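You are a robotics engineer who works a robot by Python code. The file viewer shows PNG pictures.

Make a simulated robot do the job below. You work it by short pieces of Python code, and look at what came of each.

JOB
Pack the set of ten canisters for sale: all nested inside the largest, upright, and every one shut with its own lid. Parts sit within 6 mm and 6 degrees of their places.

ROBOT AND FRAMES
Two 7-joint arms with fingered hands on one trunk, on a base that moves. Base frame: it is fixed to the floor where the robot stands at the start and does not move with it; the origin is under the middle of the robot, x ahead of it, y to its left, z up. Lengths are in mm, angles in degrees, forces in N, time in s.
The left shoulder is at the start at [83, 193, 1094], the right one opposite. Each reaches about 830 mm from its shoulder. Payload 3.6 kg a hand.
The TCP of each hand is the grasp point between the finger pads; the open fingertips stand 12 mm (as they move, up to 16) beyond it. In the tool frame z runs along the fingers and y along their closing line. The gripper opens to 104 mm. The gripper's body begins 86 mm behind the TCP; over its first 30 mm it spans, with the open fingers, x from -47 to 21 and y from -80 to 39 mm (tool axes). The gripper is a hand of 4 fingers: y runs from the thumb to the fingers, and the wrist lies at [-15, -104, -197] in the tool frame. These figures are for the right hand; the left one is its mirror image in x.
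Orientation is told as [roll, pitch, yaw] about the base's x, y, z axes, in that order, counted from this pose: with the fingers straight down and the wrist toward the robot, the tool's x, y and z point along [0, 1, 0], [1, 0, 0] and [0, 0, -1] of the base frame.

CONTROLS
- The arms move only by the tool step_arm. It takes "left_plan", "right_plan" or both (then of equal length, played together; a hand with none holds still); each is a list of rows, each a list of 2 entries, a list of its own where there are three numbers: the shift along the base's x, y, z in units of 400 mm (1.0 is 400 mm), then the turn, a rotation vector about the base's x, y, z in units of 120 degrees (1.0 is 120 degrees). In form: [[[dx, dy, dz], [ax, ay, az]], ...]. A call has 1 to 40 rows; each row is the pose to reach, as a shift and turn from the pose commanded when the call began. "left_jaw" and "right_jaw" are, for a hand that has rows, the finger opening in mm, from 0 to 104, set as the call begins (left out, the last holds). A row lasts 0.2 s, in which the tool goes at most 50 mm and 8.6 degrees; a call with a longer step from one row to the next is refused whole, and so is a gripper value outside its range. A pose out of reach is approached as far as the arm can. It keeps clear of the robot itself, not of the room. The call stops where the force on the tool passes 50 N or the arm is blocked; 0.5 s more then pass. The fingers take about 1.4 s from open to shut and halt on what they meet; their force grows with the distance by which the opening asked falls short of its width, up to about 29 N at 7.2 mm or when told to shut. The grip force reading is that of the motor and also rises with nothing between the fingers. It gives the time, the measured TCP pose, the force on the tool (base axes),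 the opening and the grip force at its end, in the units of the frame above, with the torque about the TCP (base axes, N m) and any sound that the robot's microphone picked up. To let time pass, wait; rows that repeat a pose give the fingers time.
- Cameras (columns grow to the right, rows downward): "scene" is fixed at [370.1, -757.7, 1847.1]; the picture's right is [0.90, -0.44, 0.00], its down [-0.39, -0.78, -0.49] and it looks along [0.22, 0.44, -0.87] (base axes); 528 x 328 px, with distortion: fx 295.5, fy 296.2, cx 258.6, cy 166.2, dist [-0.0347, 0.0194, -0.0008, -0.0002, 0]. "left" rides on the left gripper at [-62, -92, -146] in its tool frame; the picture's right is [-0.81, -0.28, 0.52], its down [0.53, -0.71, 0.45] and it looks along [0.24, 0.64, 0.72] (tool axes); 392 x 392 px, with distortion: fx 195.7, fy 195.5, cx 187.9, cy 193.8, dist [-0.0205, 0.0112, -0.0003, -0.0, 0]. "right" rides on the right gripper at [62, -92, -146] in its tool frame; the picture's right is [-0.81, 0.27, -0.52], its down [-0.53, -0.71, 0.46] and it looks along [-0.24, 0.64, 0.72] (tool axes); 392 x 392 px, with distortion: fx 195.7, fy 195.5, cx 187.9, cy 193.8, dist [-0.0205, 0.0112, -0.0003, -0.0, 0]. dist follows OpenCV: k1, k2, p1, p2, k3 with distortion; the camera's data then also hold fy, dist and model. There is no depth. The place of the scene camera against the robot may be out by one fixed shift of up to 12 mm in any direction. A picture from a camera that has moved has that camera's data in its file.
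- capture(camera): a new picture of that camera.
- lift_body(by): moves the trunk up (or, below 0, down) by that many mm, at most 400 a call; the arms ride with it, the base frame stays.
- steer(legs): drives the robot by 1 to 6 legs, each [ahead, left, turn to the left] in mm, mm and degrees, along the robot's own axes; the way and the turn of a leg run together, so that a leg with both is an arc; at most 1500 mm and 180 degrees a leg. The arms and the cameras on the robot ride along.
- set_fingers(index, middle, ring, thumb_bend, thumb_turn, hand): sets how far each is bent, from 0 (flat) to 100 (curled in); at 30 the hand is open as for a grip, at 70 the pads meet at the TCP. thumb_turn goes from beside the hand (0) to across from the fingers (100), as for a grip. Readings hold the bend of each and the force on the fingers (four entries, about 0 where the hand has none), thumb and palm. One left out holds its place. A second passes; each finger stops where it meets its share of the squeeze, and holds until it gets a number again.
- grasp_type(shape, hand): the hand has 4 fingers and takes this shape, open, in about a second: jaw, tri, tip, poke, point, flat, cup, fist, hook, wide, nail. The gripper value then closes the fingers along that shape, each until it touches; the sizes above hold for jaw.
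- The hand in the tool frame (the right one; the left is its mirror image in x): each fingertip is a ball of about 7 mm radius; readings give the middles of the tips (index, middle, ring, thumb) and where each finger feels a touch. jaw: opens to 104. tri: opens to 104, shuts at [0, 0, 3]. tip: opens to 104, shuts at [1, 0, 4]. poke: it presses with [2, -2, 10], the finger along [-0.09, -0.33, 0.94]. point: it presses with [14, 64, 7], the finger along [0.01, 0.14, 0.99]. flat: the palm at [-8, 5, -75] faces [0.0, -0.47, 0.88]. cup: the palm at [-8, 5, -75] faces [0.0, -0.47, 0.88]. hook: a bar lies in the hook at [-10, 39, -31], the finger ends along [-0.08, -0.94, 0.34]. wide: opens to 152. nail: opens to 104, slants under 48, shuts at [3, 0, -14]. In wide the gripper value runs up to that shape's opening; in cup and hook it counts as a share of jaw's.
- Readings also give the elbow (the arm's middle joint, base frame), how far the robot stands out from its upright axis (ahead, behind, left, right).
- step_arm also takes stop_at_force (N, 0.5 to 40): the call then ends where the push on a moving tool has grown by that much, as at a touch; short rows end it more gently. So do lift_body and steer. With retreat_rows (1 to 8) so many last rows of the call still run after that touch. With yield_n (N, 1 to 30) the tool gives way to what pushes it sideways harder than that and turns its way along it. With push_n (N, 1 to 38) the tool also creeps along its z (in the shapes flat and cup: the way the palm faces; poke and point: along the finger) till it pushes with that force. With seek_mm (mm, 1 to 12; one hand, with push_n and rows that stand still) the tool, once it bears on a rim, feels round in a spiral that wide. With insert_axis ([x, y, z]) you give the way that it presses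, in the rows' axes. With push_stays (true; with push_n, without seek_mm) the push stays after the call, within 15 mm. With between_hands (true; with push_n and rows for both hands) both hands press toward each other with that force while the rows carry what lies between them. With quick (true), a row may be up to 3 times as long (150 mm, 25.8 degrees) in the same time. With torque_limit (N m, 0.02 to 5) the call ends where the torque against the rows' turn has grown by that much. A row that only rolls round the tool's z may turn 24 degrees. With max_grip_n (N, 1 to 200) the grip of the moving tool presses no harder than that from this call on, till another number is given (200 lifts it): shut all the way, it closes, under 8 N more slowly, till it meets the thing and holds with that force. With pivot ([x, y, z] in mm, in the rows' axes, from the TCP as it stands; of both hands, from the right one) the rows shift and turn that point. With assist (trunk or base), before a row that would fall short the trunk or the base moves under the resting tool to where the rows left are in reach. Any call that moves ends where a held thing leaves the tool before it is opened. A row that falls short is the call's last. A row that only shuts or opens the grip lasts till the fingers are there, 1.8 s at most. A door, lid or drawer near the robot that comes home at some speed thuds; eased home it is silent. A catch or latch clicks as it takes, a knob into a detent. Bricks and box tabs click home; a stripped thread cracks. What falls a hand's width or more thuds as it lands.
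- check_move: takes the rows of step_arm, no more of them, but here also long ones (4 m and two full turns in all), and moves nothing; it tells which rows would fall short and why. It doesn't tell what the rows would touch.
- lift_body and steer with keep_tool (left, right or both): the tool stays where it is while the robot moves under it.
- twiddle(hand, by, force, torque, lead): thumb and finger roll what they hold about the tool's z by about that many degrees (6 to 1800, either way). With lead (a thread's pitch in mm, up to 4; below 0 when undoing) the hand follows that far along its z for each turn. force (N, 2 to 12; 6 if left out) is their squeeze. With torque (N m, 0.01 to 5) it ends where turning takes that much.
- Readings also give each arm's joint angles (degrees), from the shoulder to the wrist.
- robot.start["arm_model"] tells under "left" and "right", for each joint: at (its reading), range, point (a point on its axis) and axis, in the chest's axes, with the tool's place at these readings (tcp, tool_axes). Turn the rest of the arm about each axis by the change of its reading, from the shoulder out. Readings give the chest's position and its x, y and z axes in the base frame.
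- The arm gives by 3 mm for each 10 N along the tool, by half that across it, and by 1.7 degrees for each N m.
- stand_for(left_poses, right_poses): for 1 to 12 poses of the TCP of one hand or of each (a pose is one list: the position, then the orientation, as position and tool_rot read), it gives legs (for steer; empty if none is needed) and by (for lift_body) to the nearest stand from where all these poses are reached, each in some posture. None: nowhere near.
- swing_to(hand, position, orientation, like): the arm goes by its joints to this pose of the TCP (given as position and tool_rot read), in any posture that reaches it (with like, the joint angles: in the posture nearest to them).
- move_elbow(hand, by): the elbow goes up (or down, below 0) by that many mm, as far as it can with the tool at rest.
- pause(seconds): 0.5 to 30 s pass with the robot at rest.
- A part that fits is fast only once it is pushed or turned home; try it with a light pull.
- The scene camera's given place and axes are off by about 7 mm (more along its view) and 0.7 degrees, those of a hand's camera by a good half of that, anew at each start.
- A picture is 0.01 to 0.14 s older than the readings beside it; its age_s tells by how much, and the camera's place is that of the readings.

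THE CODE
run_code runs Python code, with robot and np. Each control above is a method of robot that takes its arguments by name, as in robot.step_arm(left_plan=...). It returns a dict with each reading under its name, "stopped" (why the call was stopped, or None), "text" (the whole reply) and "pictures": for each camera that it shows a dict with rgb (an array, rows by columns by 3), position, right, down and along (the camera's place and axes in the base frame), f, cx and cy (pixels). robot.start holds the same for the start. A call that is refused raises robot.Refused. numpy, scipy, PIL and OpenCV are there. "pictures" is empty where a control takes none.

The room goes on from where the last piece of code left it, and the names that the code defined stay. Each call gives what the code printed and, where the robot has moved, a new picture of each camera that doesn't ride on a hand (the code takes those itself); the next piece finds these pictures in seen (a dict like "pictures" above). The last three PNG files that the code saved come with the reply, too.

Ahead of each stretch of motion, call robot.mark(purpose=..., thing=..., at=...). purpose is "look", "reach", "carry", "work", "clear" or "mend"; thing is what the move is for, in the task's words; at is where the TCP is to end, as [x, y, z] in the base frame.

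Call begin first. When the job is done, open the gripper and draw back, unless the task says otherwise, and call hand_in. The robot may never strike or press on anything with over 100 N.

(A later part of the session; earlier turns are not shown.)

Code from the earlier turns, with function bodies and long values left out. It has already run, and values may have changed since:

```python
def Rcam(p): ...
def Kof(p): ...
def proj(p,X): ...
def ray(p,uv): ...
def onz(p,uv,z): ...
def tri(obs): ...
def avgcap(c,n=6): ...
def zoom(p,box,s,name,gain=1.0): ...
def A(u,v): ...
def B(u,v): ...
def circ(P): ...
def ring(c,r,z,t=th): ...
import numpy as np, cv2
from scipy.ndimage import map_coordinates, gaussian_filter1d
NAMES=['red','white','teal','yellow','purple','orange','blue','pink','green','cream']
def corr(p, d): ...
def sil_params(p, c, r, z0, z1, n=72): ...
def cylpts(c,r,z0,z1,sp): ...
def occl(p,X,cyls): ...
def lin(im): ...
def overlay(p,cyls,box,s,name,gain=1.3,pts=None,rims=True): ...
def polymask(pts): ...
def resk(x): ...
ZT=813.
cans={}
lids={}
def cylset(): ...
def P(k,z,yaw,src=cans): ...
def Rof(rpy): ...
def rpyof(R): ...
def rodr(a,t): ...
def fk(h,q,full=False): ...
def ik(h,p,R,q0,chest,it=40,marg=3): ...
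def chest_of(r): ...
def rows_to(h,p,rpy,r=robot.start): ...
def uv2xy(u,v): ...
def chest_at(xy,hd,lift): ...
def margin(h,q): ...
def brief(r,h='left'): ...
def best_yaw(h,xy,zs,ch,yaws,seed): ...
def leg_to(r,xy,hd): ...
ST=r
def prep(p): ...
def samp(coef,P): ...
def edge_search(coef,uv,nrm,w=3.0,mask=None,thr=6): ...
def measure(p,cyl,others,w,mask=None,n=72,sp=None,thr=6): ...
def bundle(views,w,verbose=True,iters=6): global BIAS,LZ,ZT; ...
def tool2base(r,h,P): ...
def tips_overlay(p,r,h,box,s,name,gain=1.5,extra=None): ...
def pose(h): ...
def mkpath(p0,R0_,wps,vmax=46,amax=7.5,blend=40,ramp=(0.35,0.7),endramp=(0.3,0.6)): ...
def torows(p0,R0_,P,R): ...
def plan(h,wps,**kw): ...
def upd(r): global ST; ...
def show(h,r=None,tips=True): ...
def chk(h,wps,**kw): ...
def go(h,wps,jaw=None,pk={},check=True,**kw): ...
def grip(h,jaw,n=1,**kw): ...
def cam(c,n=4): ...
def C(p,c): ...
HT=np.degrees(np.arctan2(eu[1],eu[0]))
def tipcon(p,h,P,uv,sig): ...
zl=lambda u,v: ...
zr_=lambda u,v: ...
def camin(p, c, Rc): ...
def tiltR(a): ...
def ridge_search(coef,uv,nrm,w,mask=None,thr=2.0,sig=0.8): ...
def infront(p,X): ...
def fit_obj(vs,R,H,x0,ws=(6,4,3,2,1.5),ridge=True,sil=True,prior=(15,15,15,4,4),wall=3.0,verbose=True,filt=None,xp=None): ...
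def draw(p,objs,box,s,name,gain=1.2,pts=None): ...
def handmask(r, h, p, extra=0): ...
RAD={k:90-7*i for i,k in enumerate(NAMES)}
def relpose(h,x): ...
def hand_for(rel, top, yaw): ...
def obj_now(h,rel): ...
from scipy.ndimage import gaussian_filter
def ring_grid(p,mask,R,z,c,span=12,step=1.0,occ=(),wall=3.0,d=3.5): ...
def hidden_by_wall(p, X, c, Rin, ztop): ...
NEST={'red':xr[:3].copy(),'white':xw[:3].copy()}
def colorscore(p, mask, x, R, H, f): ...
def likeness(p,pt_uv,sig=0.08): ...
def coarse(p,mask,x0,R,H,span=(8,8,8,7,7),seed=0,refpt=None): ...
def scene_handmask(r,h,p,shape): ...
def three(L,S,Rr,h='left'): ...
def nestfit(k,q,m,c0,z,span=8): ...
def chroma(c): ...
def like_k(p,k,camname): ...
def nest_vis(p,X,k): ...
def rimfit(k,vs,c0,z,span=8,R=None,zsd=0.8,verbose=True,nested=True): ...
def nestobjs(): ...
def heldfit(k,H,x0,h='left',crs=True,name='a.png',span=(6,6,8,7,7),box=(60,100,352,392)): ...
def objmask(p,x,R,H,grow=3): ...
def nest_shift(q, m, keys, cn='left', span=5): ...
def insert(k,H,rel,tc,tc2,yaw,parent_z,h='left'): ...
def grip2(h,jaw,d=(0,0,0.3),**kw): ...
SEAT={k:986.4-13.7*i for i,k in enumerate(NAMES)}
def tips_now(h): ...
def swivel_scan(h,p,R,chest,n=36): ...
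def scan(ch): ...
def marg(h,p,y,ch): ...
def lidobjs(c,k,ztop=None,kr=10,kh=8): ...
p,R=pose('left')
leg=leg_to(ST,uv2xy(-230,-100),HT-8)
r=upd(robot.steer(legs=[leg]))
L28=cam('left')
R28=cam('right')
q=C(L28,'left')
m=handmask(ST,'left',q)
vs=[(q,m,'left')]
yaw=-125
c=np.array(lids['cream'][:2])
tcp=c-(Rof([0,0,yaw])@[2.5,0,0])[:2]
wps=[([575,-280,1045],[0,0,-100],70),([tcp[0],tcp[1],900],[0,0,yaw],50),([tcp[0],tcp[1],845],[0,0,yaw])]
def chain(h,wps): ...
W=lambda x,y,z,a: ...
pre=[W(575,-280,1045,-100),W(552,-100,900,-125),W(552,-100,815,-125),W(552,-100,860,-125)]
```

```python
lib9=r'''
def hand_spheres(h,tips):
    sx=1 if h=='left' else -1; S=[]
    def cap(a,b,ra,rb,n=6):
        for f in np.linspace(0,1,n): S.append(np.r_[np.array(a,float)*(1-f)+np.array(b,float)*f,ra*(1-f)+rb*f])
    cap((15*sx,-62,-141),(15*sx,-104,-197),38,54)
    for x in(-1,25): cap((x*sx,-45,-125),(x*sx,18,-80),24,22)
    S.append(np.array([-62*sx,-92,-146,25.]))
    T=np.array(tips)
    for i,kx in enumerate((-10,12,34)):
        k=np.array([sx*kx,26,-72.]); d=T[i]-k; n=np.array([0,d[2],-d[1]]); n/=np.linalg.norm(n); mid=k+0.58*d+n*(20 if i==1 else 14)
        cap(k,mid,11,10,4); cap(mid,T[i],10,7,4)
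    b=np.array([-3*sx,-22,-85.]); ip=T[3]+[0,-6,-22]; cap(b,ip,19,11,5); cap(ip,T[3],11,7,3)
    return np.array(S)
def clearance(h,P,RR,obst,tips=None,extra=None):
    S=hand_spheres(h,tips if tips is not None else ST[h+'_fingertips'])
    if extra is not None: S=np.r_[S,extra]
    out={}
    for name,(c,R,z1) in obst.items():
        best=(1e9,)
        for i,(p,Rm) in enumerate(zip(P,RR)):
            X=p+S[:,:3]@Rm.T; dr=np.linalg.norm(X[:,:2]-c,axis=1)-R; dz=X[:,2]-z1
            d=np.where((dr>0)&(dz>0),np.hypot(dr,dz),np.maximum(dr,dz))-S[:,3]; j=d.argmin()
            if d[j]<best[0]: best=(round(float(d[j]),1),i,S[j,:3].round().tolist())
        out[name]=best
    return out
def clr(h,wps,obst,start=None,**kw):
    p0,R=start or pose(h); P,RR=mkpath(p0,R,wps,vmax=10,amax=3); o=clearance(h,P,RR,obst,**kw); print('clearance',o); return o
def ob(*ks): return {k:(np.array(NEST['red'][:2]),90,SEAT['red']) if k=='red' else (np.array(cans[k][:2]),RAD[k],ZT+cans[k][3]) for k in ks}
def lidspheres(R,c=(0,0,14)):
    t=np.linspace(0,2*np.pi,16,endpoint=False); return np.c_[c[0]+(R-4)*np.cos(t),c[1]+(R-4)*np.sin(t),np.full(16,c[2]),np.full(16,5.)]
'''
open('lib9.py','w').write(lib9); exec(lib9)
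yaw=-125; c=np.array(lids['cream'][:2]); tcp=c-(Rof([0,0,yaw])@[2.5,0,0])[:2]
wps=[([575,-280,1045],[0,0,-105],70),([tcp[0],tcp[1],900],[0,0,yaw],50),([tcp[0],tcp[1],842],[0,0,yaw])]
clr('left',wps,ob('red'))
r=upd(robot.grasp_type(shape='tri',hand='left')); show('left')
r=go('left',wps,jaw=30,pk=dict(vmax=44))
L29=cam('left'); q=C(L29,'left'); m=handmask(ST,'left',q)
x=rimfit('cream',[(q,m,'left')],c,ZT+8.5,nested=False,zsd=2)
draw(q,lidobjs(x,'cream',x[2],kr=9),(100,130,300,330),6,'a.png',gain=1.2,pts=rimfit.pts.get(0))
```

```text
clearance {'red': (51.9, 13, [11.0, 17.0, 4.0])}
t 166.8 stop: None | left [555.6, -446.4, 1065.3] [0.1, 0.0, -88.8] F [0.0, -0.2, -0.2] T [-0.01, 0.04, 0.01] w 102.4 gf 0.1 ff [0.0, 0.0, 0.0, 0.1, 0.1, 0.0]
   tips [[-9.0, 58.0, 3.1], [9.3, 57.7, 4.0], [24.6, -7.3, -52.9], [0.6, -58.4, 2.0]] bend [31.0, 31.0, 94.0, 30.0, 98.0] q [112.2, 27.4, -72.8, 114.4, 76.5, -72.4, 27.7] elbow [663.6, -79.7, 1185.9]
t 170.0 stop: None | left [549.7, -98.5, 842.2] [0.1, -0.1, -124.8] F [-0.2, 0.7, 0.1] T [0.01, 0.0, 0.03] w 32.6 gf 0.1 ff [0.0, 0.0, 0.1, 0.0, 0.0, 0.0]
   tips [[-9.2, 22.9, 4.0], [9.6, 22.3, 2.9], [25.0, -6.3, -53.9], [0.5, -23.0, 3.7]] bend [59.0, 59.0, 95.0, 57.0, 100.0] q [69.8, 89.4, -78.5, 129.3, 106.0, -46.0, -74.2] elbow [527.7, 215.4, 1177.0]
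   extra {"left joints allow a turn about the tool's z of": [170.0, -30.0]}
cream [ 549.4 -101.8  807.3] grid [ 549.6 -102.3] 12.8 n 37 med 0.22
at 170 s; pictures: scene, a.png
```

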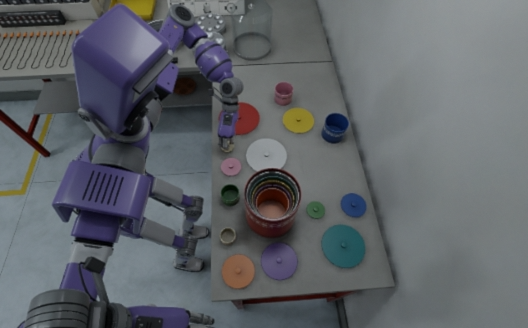

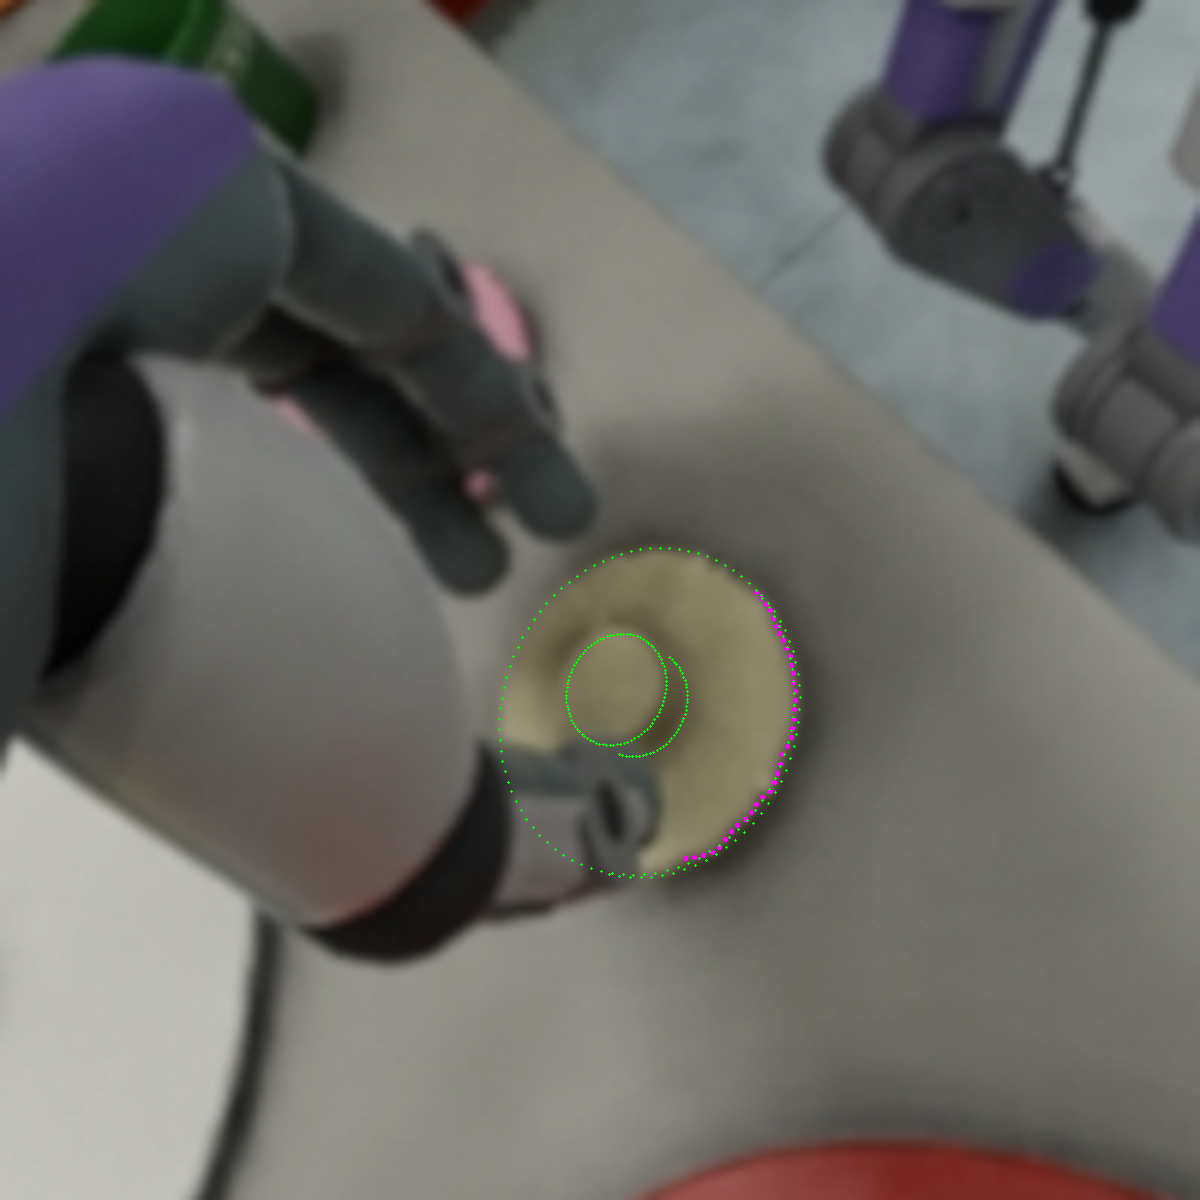

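```python
c=np.array([550.0,-101.4])
r=go('left',[([c[0],c[1],829],[0,0,yaw],3),([c[0],c[1],813],[0,0,yaw])],pk=dict(vmax=3,ramp=(),endramp=()),stop_at_force=2)
L30=cam('left'); zoom(L30,(110,150,260,300),8,'a.png',1.4)
```

```text
t 172.5 stop: stopped in row 10 (left hand): the force on the tool changed by as much as was asked; the commanded pose now lies on the row's line, as far along as the tool got | left [551.1, -103.3, 820.1] [0.1, 0.1, -125.4] F [-0.8, -0.5, 0.7] T [0.02, 0.02, -0.01] w 27.3 gf 10.0 ff [1.0, 0.4, 0.0, 0.1, 1.3, 0.0]
   tips [[-7.6, 18.3, 3.3], [8.6, 16.7, 2.4], [25.2, -6.7, -58.0], [-1.6, -11.6, 0.0]] bend [62.0, 64.0, 97.0, 62.0, 100.0] q [67.8, 86.2, -79.6, 126.5, 103.8, -44.3, -74.8] elbow [535.3, 208.4, 1159.6]
   extra {'left_touch': [[-5.8, 12.7, 1.4], None, None, [-0.8, -5.0, 2.4]], "left joints allow a turn about the tool's z of": [190.0, -30.0], 'stopped in row 10 (left hand)': "the force on the tool changed by as much as was asked; the commanded pose now lies on the row's line, as far along as the tool got"}
at 172 s; pictures: scene, a.png
```

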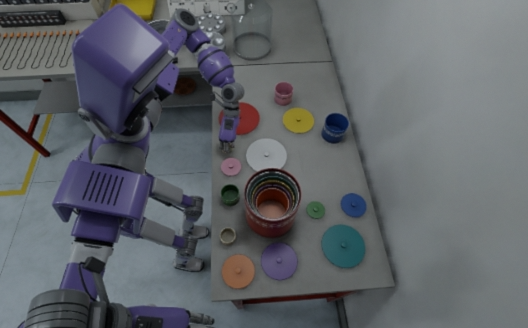

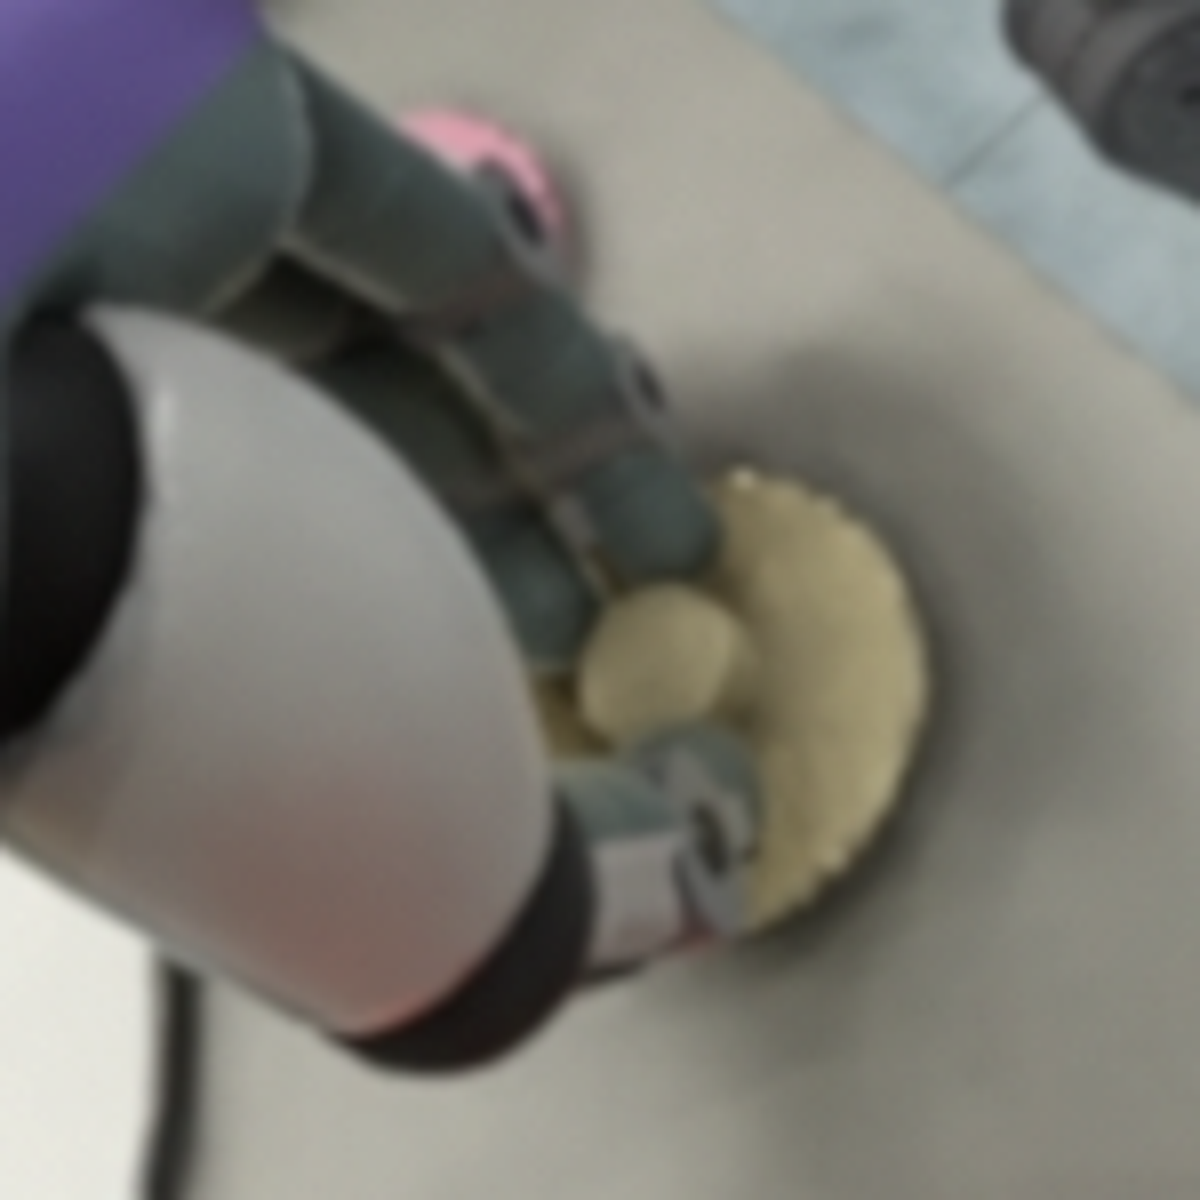

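```python
r=grip('left',0,max_grip_n=10)
robot.mark(purpose='carry',thing='cream lid',at=[408,-457,848])
p,R=pose('left')
r=go('left',[(p+[0,0,26],None)],pk=dict(vmax=10))
L31=cam('left'); zoom(L31,(110,150,260,300),8,'a.png',1.4)
```

```text
t 173.2 stop: None | left [549.9, -103.8, 820.1] [0.1, 0.0, -125.4] F [0.2, -0.2, 1.2] T [0.0, -0.01, -0.03] w 20.1 gf 9.1 ff [2.9, 2.1, 0.0, 0.1, 4.8, 0.0]
   tips [[-7.9, 16.8, 3.9], [9.4, 15.0, 1.6], [25.2, -5.8, -64.8], [-0.4, -10.9, 1.1]] bend [63.0, 65.0, 100.0, 63.0, 100.0] q [67.8, 86.3, -79.5, 126.6, 103.9, -44.3, -74.7] elbow [536.1, 209.9, 1161.3]
   extra {'left_mean force': [-0.33, -0.18, 0.66], 'left_touch': [[-5.7, 12.1, 2.9], [5.2, 9.7, 3.1], None, [-0.4, -6.6, 3.1]], 'right_mean force': [0.09, -0.33, -0.01], "left joints allow a turn about the tool's z of": [190.0, -30.0]}
t 174.5 stop: None | left [550.6, -101.1, 843.5] [0.1, 0.0, -125.4] F [0.0, 0.6, 0.3] T [0.02, -0.02, 0.01] w 12.6 gf 10.6 ff [2.3, 1.8, 0.1, 0.1, 5.0, 0.1]
   tips [[-8.1, 12.2, 2.8], [9.1, 10.4, 2.5], [25.0, -3.8, -66.4], [-1.4, -7.4, 1.8]] bend [67.0, 68.0, 100.0, 66.0, 100.0] q [69.3, 88.9, -77.4, 129.4, 105.6, -46.7, -73.4] elbow [530.0, 214.1, 1175.2]
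   extra {'left_touch': [[-5.1, 7.8, 4.3], [5.0, 6.8, 8.9], None, [0.1, -7.7, 9.6]], "left joints allow a turn about the tool's z of": [170.0, -30.0]}
at 175 s; pictures: scene, a.png
```

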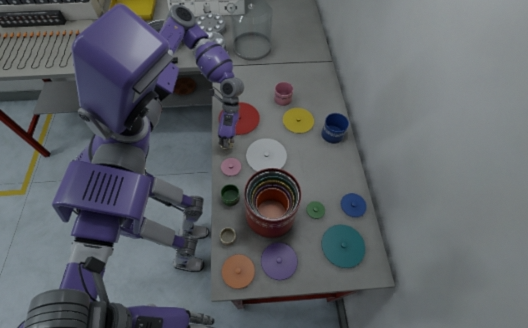

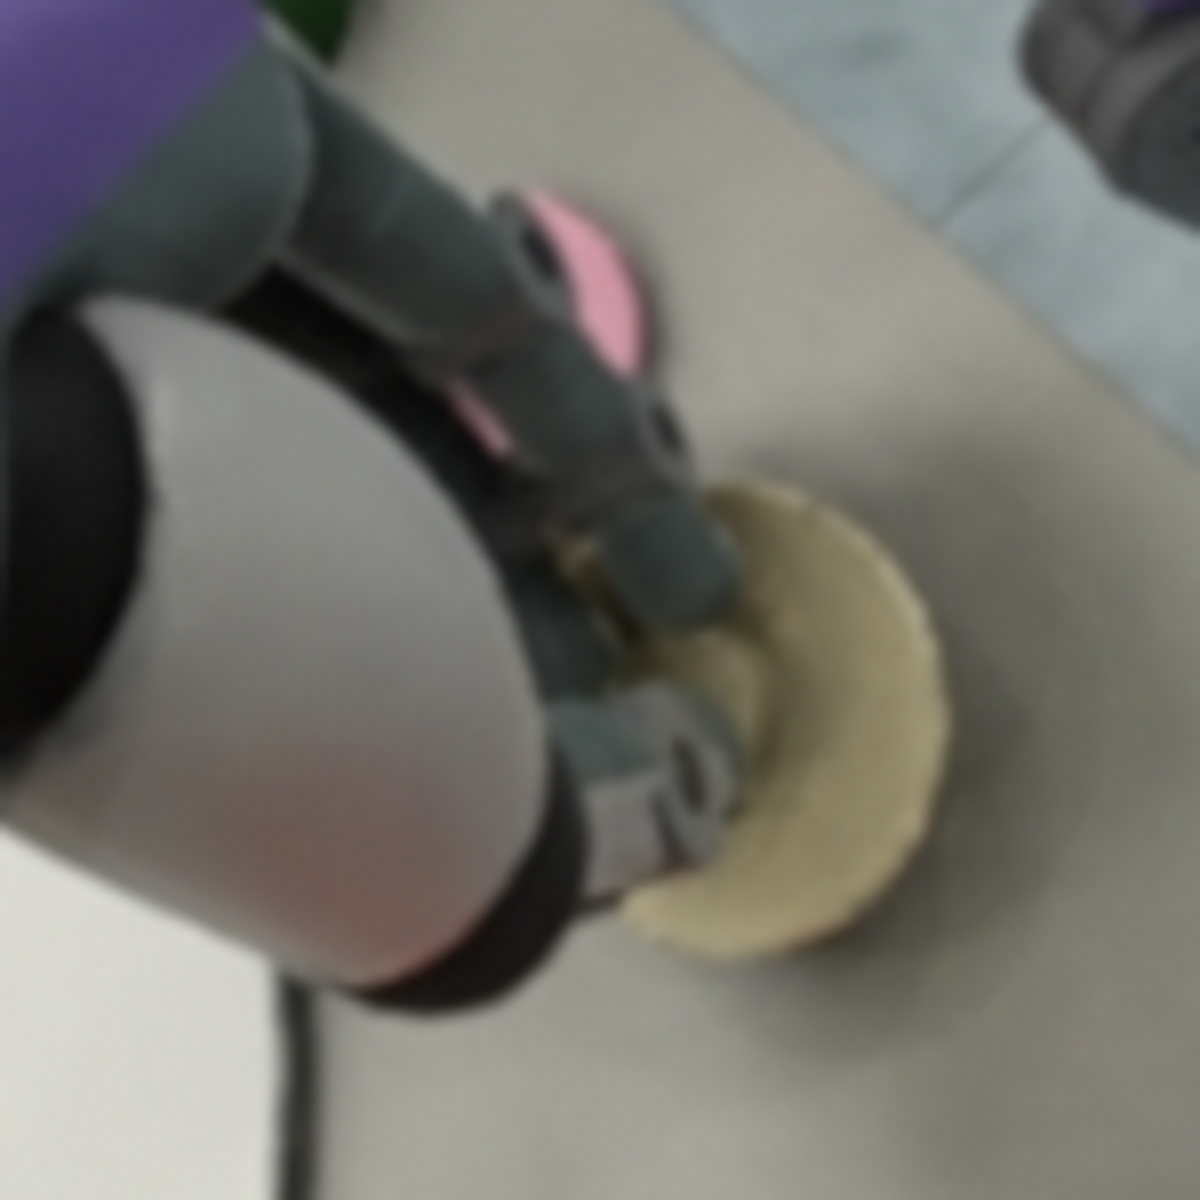

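```python
def lidfit(k,L,x0,h='left',span=(6,6,8,25,25),kr=9,kh=8,name='a.png',box=(110,150,260,300),s=8,crs=True,mask=None):
    from scipy.optimize import differential_evolution
    q=C(L,h); m=handmask(ST,h,q,extra=-2) if mask is None else mask; R=RAD[k]
    f=like_k(q,k,h) if k not in('cream','white') else gaussian_filter(np.clip((chroma(q['f32'])@np.array([0.45,0.3,-0.75])-0.022)/0.03,0,1) if k=='cream' else q['f32'].mean(-1)/100,0.8)
    t=np.linspace(0,2*np.pi,72,endpoint=False)
    def score(x):
        qq=camin(q,np.array(x[:3]),tiltR(x[3:])); X=ring(np.zeros(2),R,-1,t); ok=infront(qq,X)
        a=proj(qq,ring(np.zeros(2),R-1.8,0,t)); b=proj(qq,ring(np.zeros(2),R+1.8,-1.5,t)); ok&=(b>3).all(1)&(b<388).all(1)
        ok&=~m[np.clip(a[:,1].astype(int),0,391),np.clip(a[:,0].astype(int),0,391)]
        return (map_coordinates(f,[a[ok,1],a[ok,0]],order=1)-map_coordinates(f,[b[ok,1],b[ok,0]],order=1)).sum()
    x=np.array(x0,float)
    if crs:
        so=differential_evolution(lambda x:-score(x),[(a-b,a+b) for a,b in zip(x0,span)],popsize=12,maxiter=50,seed=1,polish=False,tol=1e-4); x=so.x; print('coarse',x.round(1),round(-so.fun,1))
    x,bot=fit_obj([(q,m,[],-0.1)],R,2.0,x,ws=(2.5,1.8),ridge=False,prior=(4,4,4,5,5))
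    Rc=tiltR(x[3:]); draw(q,[(x,R,2.0),(np.r_[x[:3]+Rc@[0,0,kh],x[3:]],kr,kh)],box,s,name,pts=fit_obj.pts[0],gain=1.4)
    rel=relpose(h,x); print('rel',rel[0].round(1),rel[1].round(3)); return x,rel
x,rel=lidfit('cream',L31,np.r_[tool2base(ST,'left',[0,0,15])[0],0,0])
```

```text
coarse [546.3 -99.2 831.5  -6.7  15.6] 31.3
top [ 546.1 -103.5  828.1] tilt [-7.95 14.26] bottom [ 545.6 -103.8  826.1] n 51 med 0.13 sd [0.2  0.69 1.65 3.02 1.99]
rel [-2.3  4.6 15.4] [ 0.122 -0.254 -0.959]
at 175 s; pictures: a.png
```

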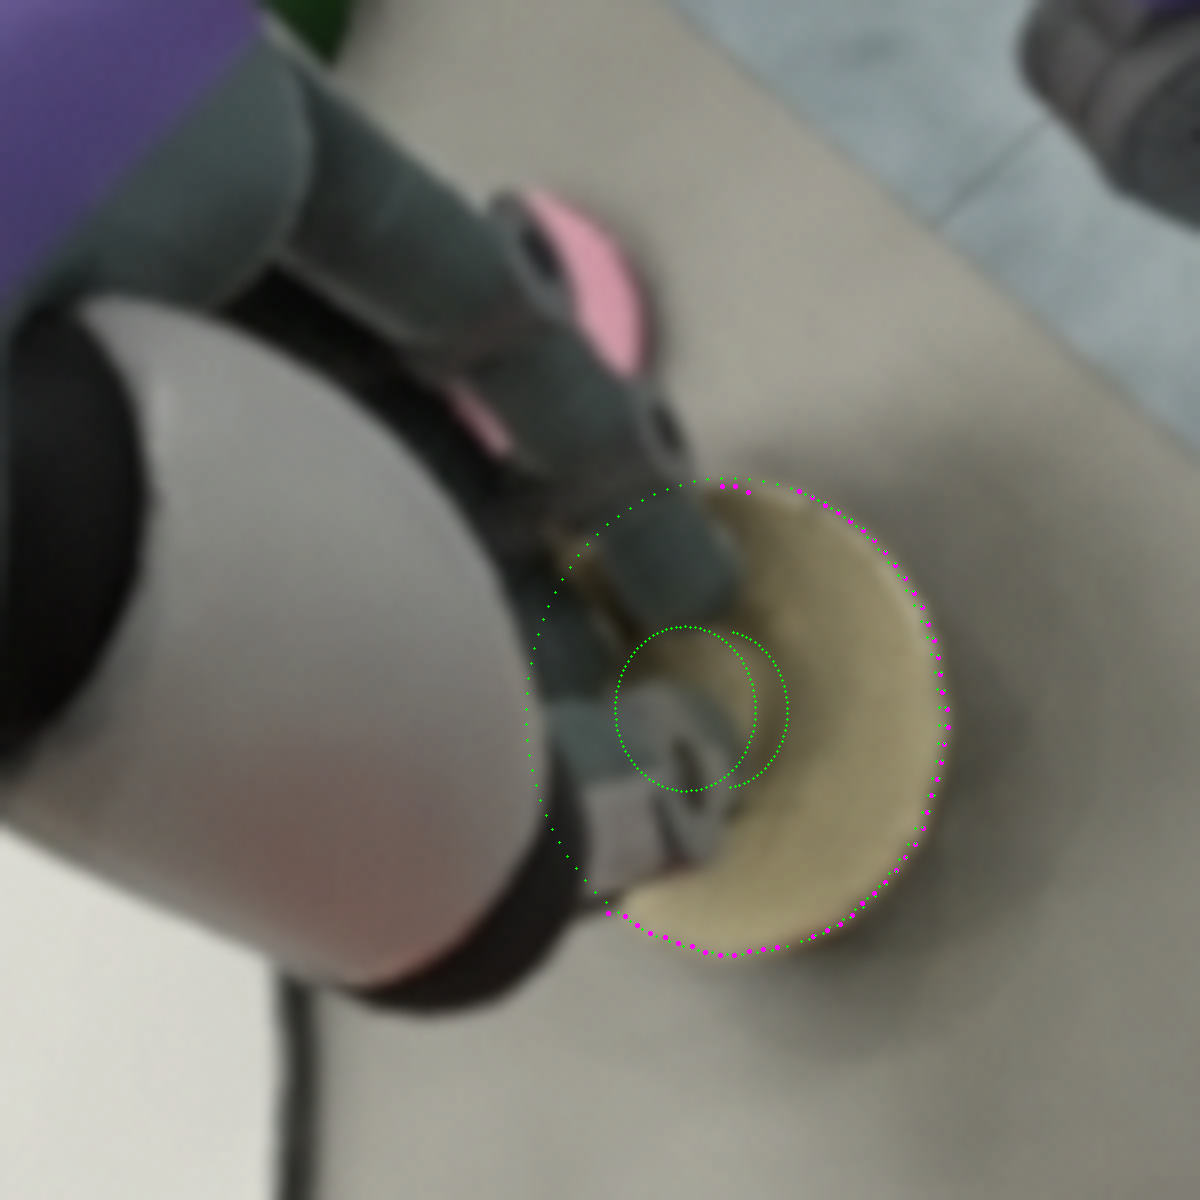

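```python
p,R=pose('left')
robot.mark(purpose='mend',thing='cream lid',at=[float(p[0]),float(p[1]),822.])
r=go('left',[([p[0],p[1],820],None)],pk=dict(vmax=4,ramp=(),endramp=()),stop_at_force=1.5)
p,R=pose('left')
r=go('left',[(p+[0,0,1],None,1),(p+[0,0,20],None)],jaw=34,pk=dict(vmax=7,ramp=(0.05,0.1,0.4),endramp=(0.5,)))
r=upd(robot.grasp_type(shape='nail',hand='left')); show('left')
L32=cam('left'); q=C(L32,'left'); m=handmask(ST,'left',q)
x,_=lidfit('cream',L32,np.r_[548,-102,808,0,0],span=(8,8,2,1,1),box=(110,150,290,330),s=7)
```

```text
t 176.2 stop: stopped in row 6 (left hand): the force on the tool changed by as much as was asked; the commanded pose now lies on the row's line, as far along as the tool got | left [551.3, -101.1, 829.0] [0.1, 0.1, -125.4] F [0.5, 0.5, -0.2] T [-0.02, 0.03, 0.01] w 11.6 gf 9.7 ff [4.0, 2.9, 0.0, 0.0, 7.4, 0.1]
   tips [[-8.1, 12.2, 2.8], [9.5, 9.7, 2.4], [25.0, -3.8, -66.4], [0.0, -6.9, 1.2]] bend [67.0, 69.0, 100.0, 67.0, 100.0] q [67.7, 87.5, -78.2, 127.8, 104.6, -45.2, -74.5] elbow [533.8, 212.9, 1168.6]
   extra {'left_touch': [[-5.8, 8.1, 4.8], [5.2, 6.8, 8.6], None, [0.0, -8.2, 8.9]], "left joints allow a turn about the tool's z of": [180.0, -30.0], 'stopped in row 6 (left hand)': "the force on the tool changed by as much as was asked; the commanded pose now lies on the row's line, as far along as the tool got"}
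t 178.5 stop: None | left [551.0, -102.7, 848.4] [0.1, 0.1, -125.4] F [-0.2, 0.0, 0.3] T [-0.02, 0.0, -0.01] w 34.2 gf 0.0 ff [0.0, 0.0, 0.0, 0.0, 0.1, 0.0]
   tips [[-8.9, 24.2, 3.5], [8.7, 23.6, 4.4], [24.7, -7.2, -56.2], [-0.2, -24.6, 2.9]] bend [57.0, 57.0, 95.0, 57.0, 100.0] q [69.0, 89.4, -76.3, 130.0, 105.9, -47.1, -73.1] elbow [530.8, 217.0, 1175.5]
   extra {"left joints allow a turn about the tool's z of": [170.0, -30.0]}
t 179.4 stop: None | left [550.8, -102.7, 848.1] [0.1, 0.0, -125.4] F [-0.1, 0.1, -0.1] T [0.0, -0.01, 0.0] w 96.3 gf 0.0 ff [0.0, 0.0, 0.1, 0.0, 0.0, 0.0]
   tips [[-0.6, 57.2, 2.8], [9.3, -4.0, -44.5], [24.7, -7.2, -56.2], [0.0, -57.6, 1.9]] bend [31.0, 91.0, 95.0, 35.0, 98.0] q [69.0, 89.3, -76.4, 129.9, 106.0, -47.1, -73.2] elbow [530.8, 217.0, 1175.5]
coarse [ 547.4 -101.7  810.    -1.     1. ] 41.0
top [ 548.  -104.5  806.9] tilt [ 1.14 -0.41] bottom [ 548.  -104.5  804.9] n 69 med 0.12 sd [0.25 0.89 1.8  1.38 1.18]
rel [-1.3  3.1 41.2] [ 0.007  0.02  -1.   ]
at 182 s; pictures: scene, a.png
```

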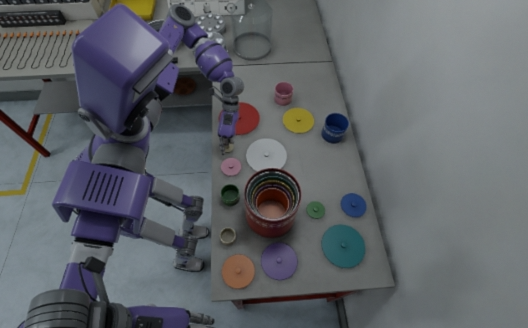

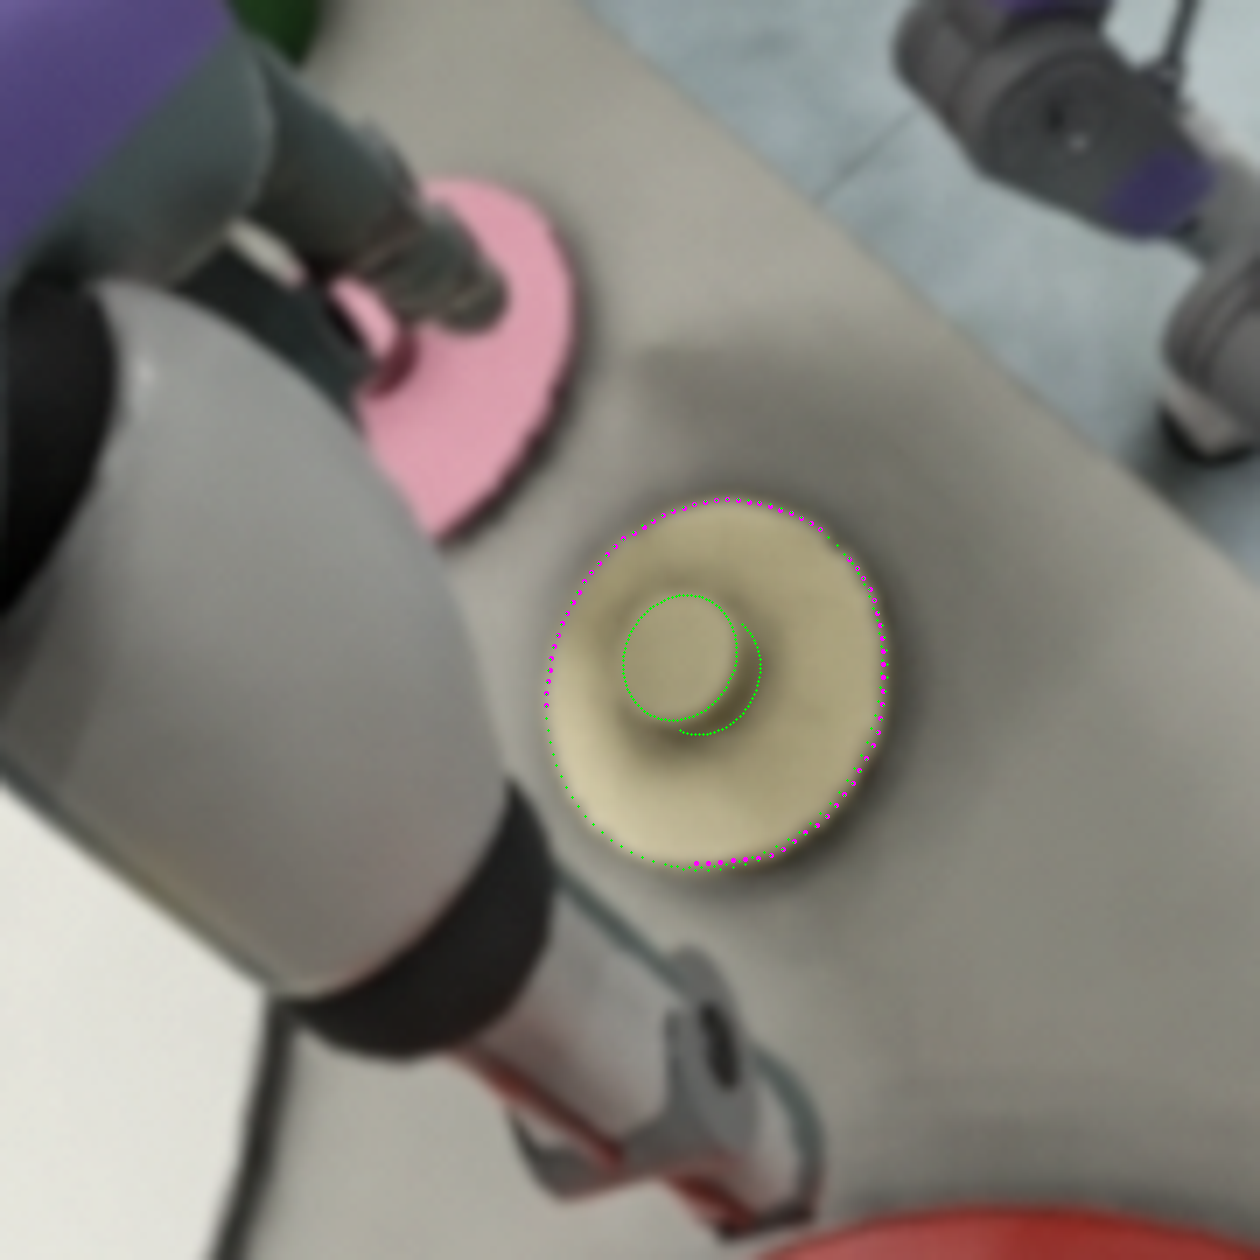

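```python
c=np.array([548.0,-103.8])
tcp=c-(Rof([0,0,yaw])@[-1.5,0,0])[:2]
r=go('left',[([tcp[0],tcp[1],830],[0,0,yaw])],jaw=28,pk=dict(vmax=4,ramp=(),endramp=()))
print(tips_now('left'))
L33=cam('left'); x,_=lidfit('cream',L33,np.r_[548,-104,807.5,0,0],crs=False)
```

```text
t 185.7 stop: None | left [548.4, -104.3, 831.1] [-0.4, 0.0, -124.8] F [0.2, 0.4, -0.3] T [0.0, 0.02, 0.01] w 31.7 gf 2.8 ff [0.0, 0.0, 0.0, 0.0, 0.0, 0.1]
   tips [[-2.0, 21.7, -14.7], [9.0, -4.1, -47.4], [24.7, -7.2, -56.2], [-2.1, -24.0, -16.5]] bend [71.0, 93.0, 95.0, 48.0, 100.0] q [67.3, 87.2, -77.4, 128.1, 104.2, -45.4, -72.9] elbow [531.3, 211.0, 1167.7]
   extra {"left joints allow a turn about the tool's z of": [180.0, -30.0]}
[[ -1.3  20.  -13.9]
 [  9.3  -4.7 -47. ]
 [ 25.6  -7.5 -55.1]
 [ -0.5 -24.4 -15.9]]
top [ 547.5 -104.9  806.1] tilt [-0.06  0.37] bottom [ 547.5 -104.9  804.1] n 59 med 0.19 sd [0.23 0.88 1.78 1.3  1.9 ]
rel [-0.2  1.  25. ] [-0.002 -0.005 -1.   ]
at 186 s; pictures: scene, a.png
```

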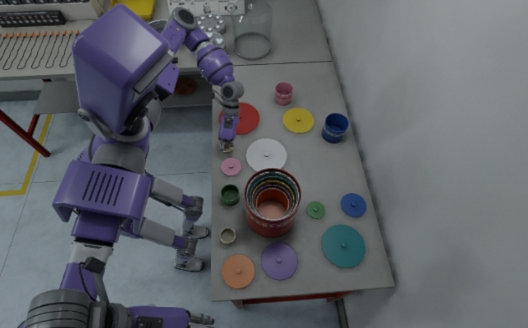

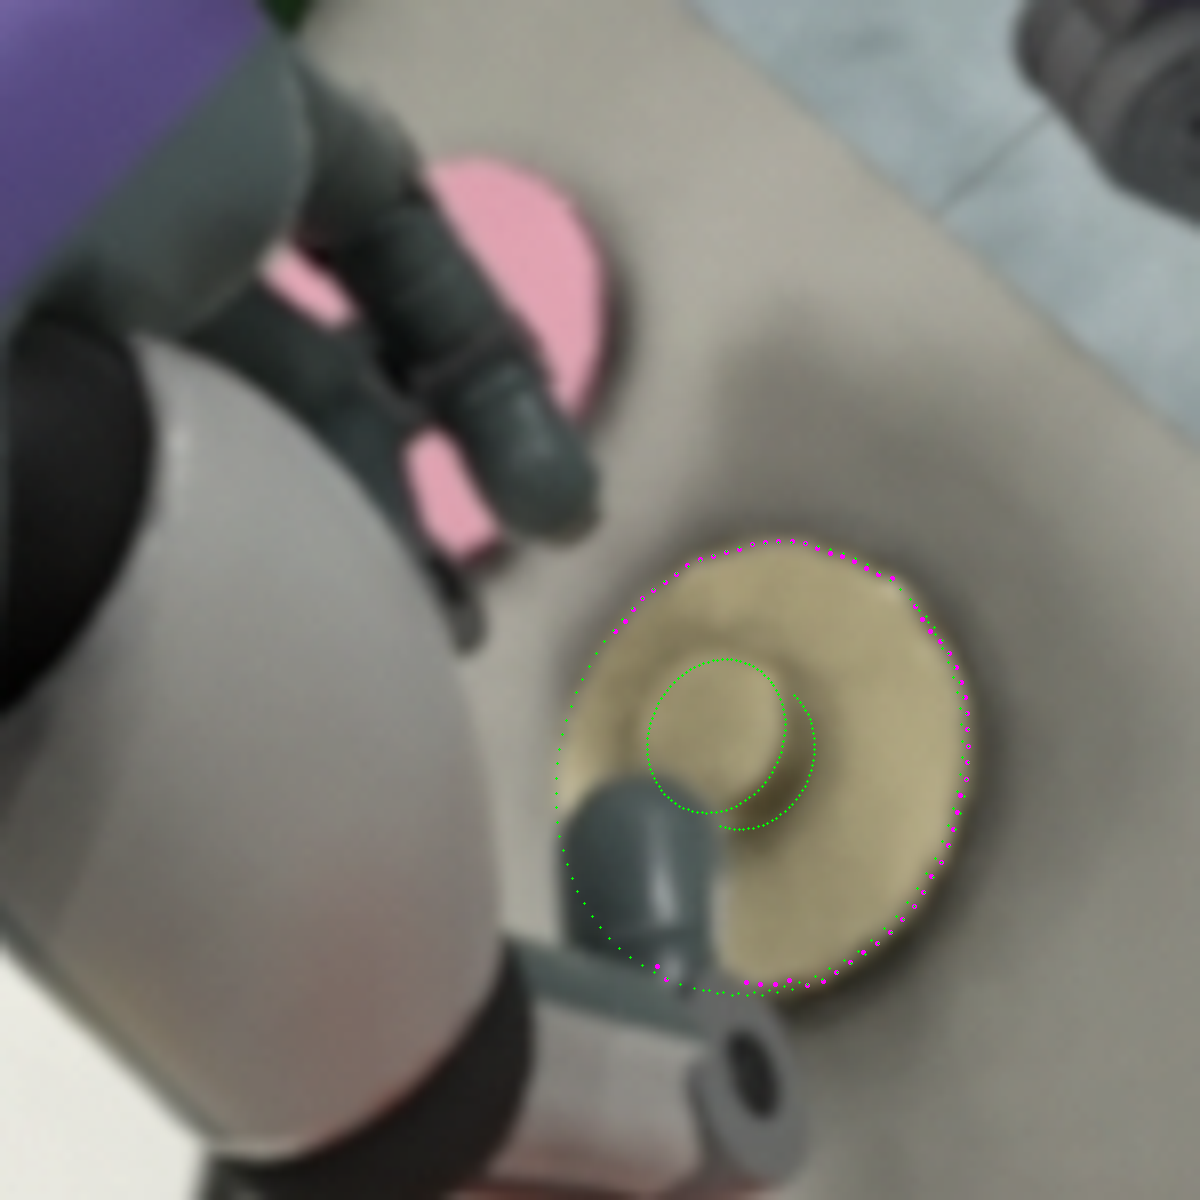

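```python
p,R=pose('left'); t_=p+R@[0.7,2.0,0]
r=go('left',[([t_[0],t_[1],821],[0,0,yaw])],pk=dict(vmax=5,ramp=(),endramp=()))
r=upd(robot.step_arm(left_plan=[[[0,0,0],[0,0,0]]]*3,push_n=3)); show('left')
L34=cam('left',1); zoom(L34,(110,150,260,300),6,'b.png',1.4)
r=upd(robot.step_arm(left_plan=[[[0,0,0],[0,0,0]]],left_jaw=0,max_grip_n=5,push_n=3)); show('left')
robot.mark(purpose='carry',thing='cream lid',at=[408,-457,845])
p,R=pose('left')
r=go('left',[(p+[0,0,24],None)],pk=dict(vmax=8,ramp=(),endramp=()))
L35=cam('left'); x,rel=lidfit('cream',L35,np.r_[tool2base(ST,'left',[-1,-1,-6])[0],0,0],span=(6,6,8,20,20))
```

```text
t 186.7 stop: None | left [548.0, -106.3, 822.1] [0.1, -0.1, -124.7] F [-0.4, 0.5, 0.2] T [0.01, 0.01, -0.01] w 27.3 gf 0.0 ff [0.0, 0.1, 0.0, 0.0, 0.0, 0.1]
   tips [[-2.1, 20.6, -13.0], [9.0, -4.1, -47.4], [24.7, -6.5, -55.3], [-1.4, -21.0, -14.9]] bend [71.0, 93.0, 95.0, 50.0, 100.0] q [66.3, 86.0, -78.0, 127.2, 102.8, -44.0, -73.0] elbow [535.5, 207.5, 1160.3]
   extra {"left joints allow a turn about the tool's z of": [190.0, -30.0]}
t 187.7 stop: None | left [548.1, -106.9, 817.9] [0.1, -0.1, -124.7] F [0.2, 0.0, -0.5] T [0.0, 0.02, 0.02] w 27.3 gf 0.2 ff [0.0, 0.0, 0.1, 0.1, 0.0, 0.0]
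   tips [[-2.1, 20.6, -13.0], [9.0, -4.1, -47.4], [24.7, -6.5, -55.3], [-1.4, -21.0, -14.9]] bend [71.0, 93.0, 95.0, 50.0, 100.0] q [66.1, 85.8, -78.2, 126.9, 102.6, -43.7, -73.1] elbow [538.5, 208.5, 1159.9]
   extra {'left_mean force': [-0.16, 0.02, -0.12], 'right_mean force': [-0.14, 0.11, 0.16], "left joints allow a turn about the tool's z of": [190.0, -30.0]}
t 189.4 stop: None | left [547.9, -106.4, 817.7] [0.1, -0.1, -124.7] F [-0.2, -0.1, -0.1] T [-0.01, -0.01, 0.03] w 0.0 gf 2.2 ff [0.0, 0.0, 0.1, 0.1, 0.0, 0.0]
   tips [[-4.4, 4.2, -13.3], [9.0, -4.1, -47.4], [24.7, -6.5, -55.3], [-2.5, -8.2, -14.4]] bend [76.0, 93.0, 95.0, 50.0, 100.0] q [66.0, 85.7, -78.2, 126.8, 102.6, -43.6, -73.2] elbow [538.6, 206.2, 1155.8]
   extra {"left joints allow a turn about the tool's z of": [190.0, -30.0]}
t 190.7 stop: None | left [548.9, -106.2, 842.4] [0.1, 0.0, -124.6] F [-0.9, 0.8, 0.0] T [-0.03, 0.0, -0.04] w 0.0 gf 5.0 ff [0.0, 0.0, 0.0, 0.1, 0.0, 0.0]
   tips [[-3.5, 2.4, -13.6], [9.4, -2.8, -56.6], [26.0, -6.8, -64.0], [-2.5, -8.2, -14.4]] bend [77.0, 99.0, 100.0, 50.0, 100.0] q [67.6, 88.1, -75.9, 129.6, 104.3, -46.1, -71.6] elbow [532.9, 212.8, 1169.1]
   extra {"left joints allow a turn about the tool's z of": [180.0, -30.0]}
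coarse [549.7 -98.8 840.4 -14.3   1.9] 4.4
top [550.2 -99.7 840.7] tilt [-14.58   2.82] bottom [ 550.1 -100.2  838.8] n 12 med 0.47 sd [0.44 0.93 1.54 4.8  3.45]
rel [-2.7 -6.1  1.7] [-0.101 -0.235 -0.967]
at 191 s; pictures: scene, b.png, a.png
```

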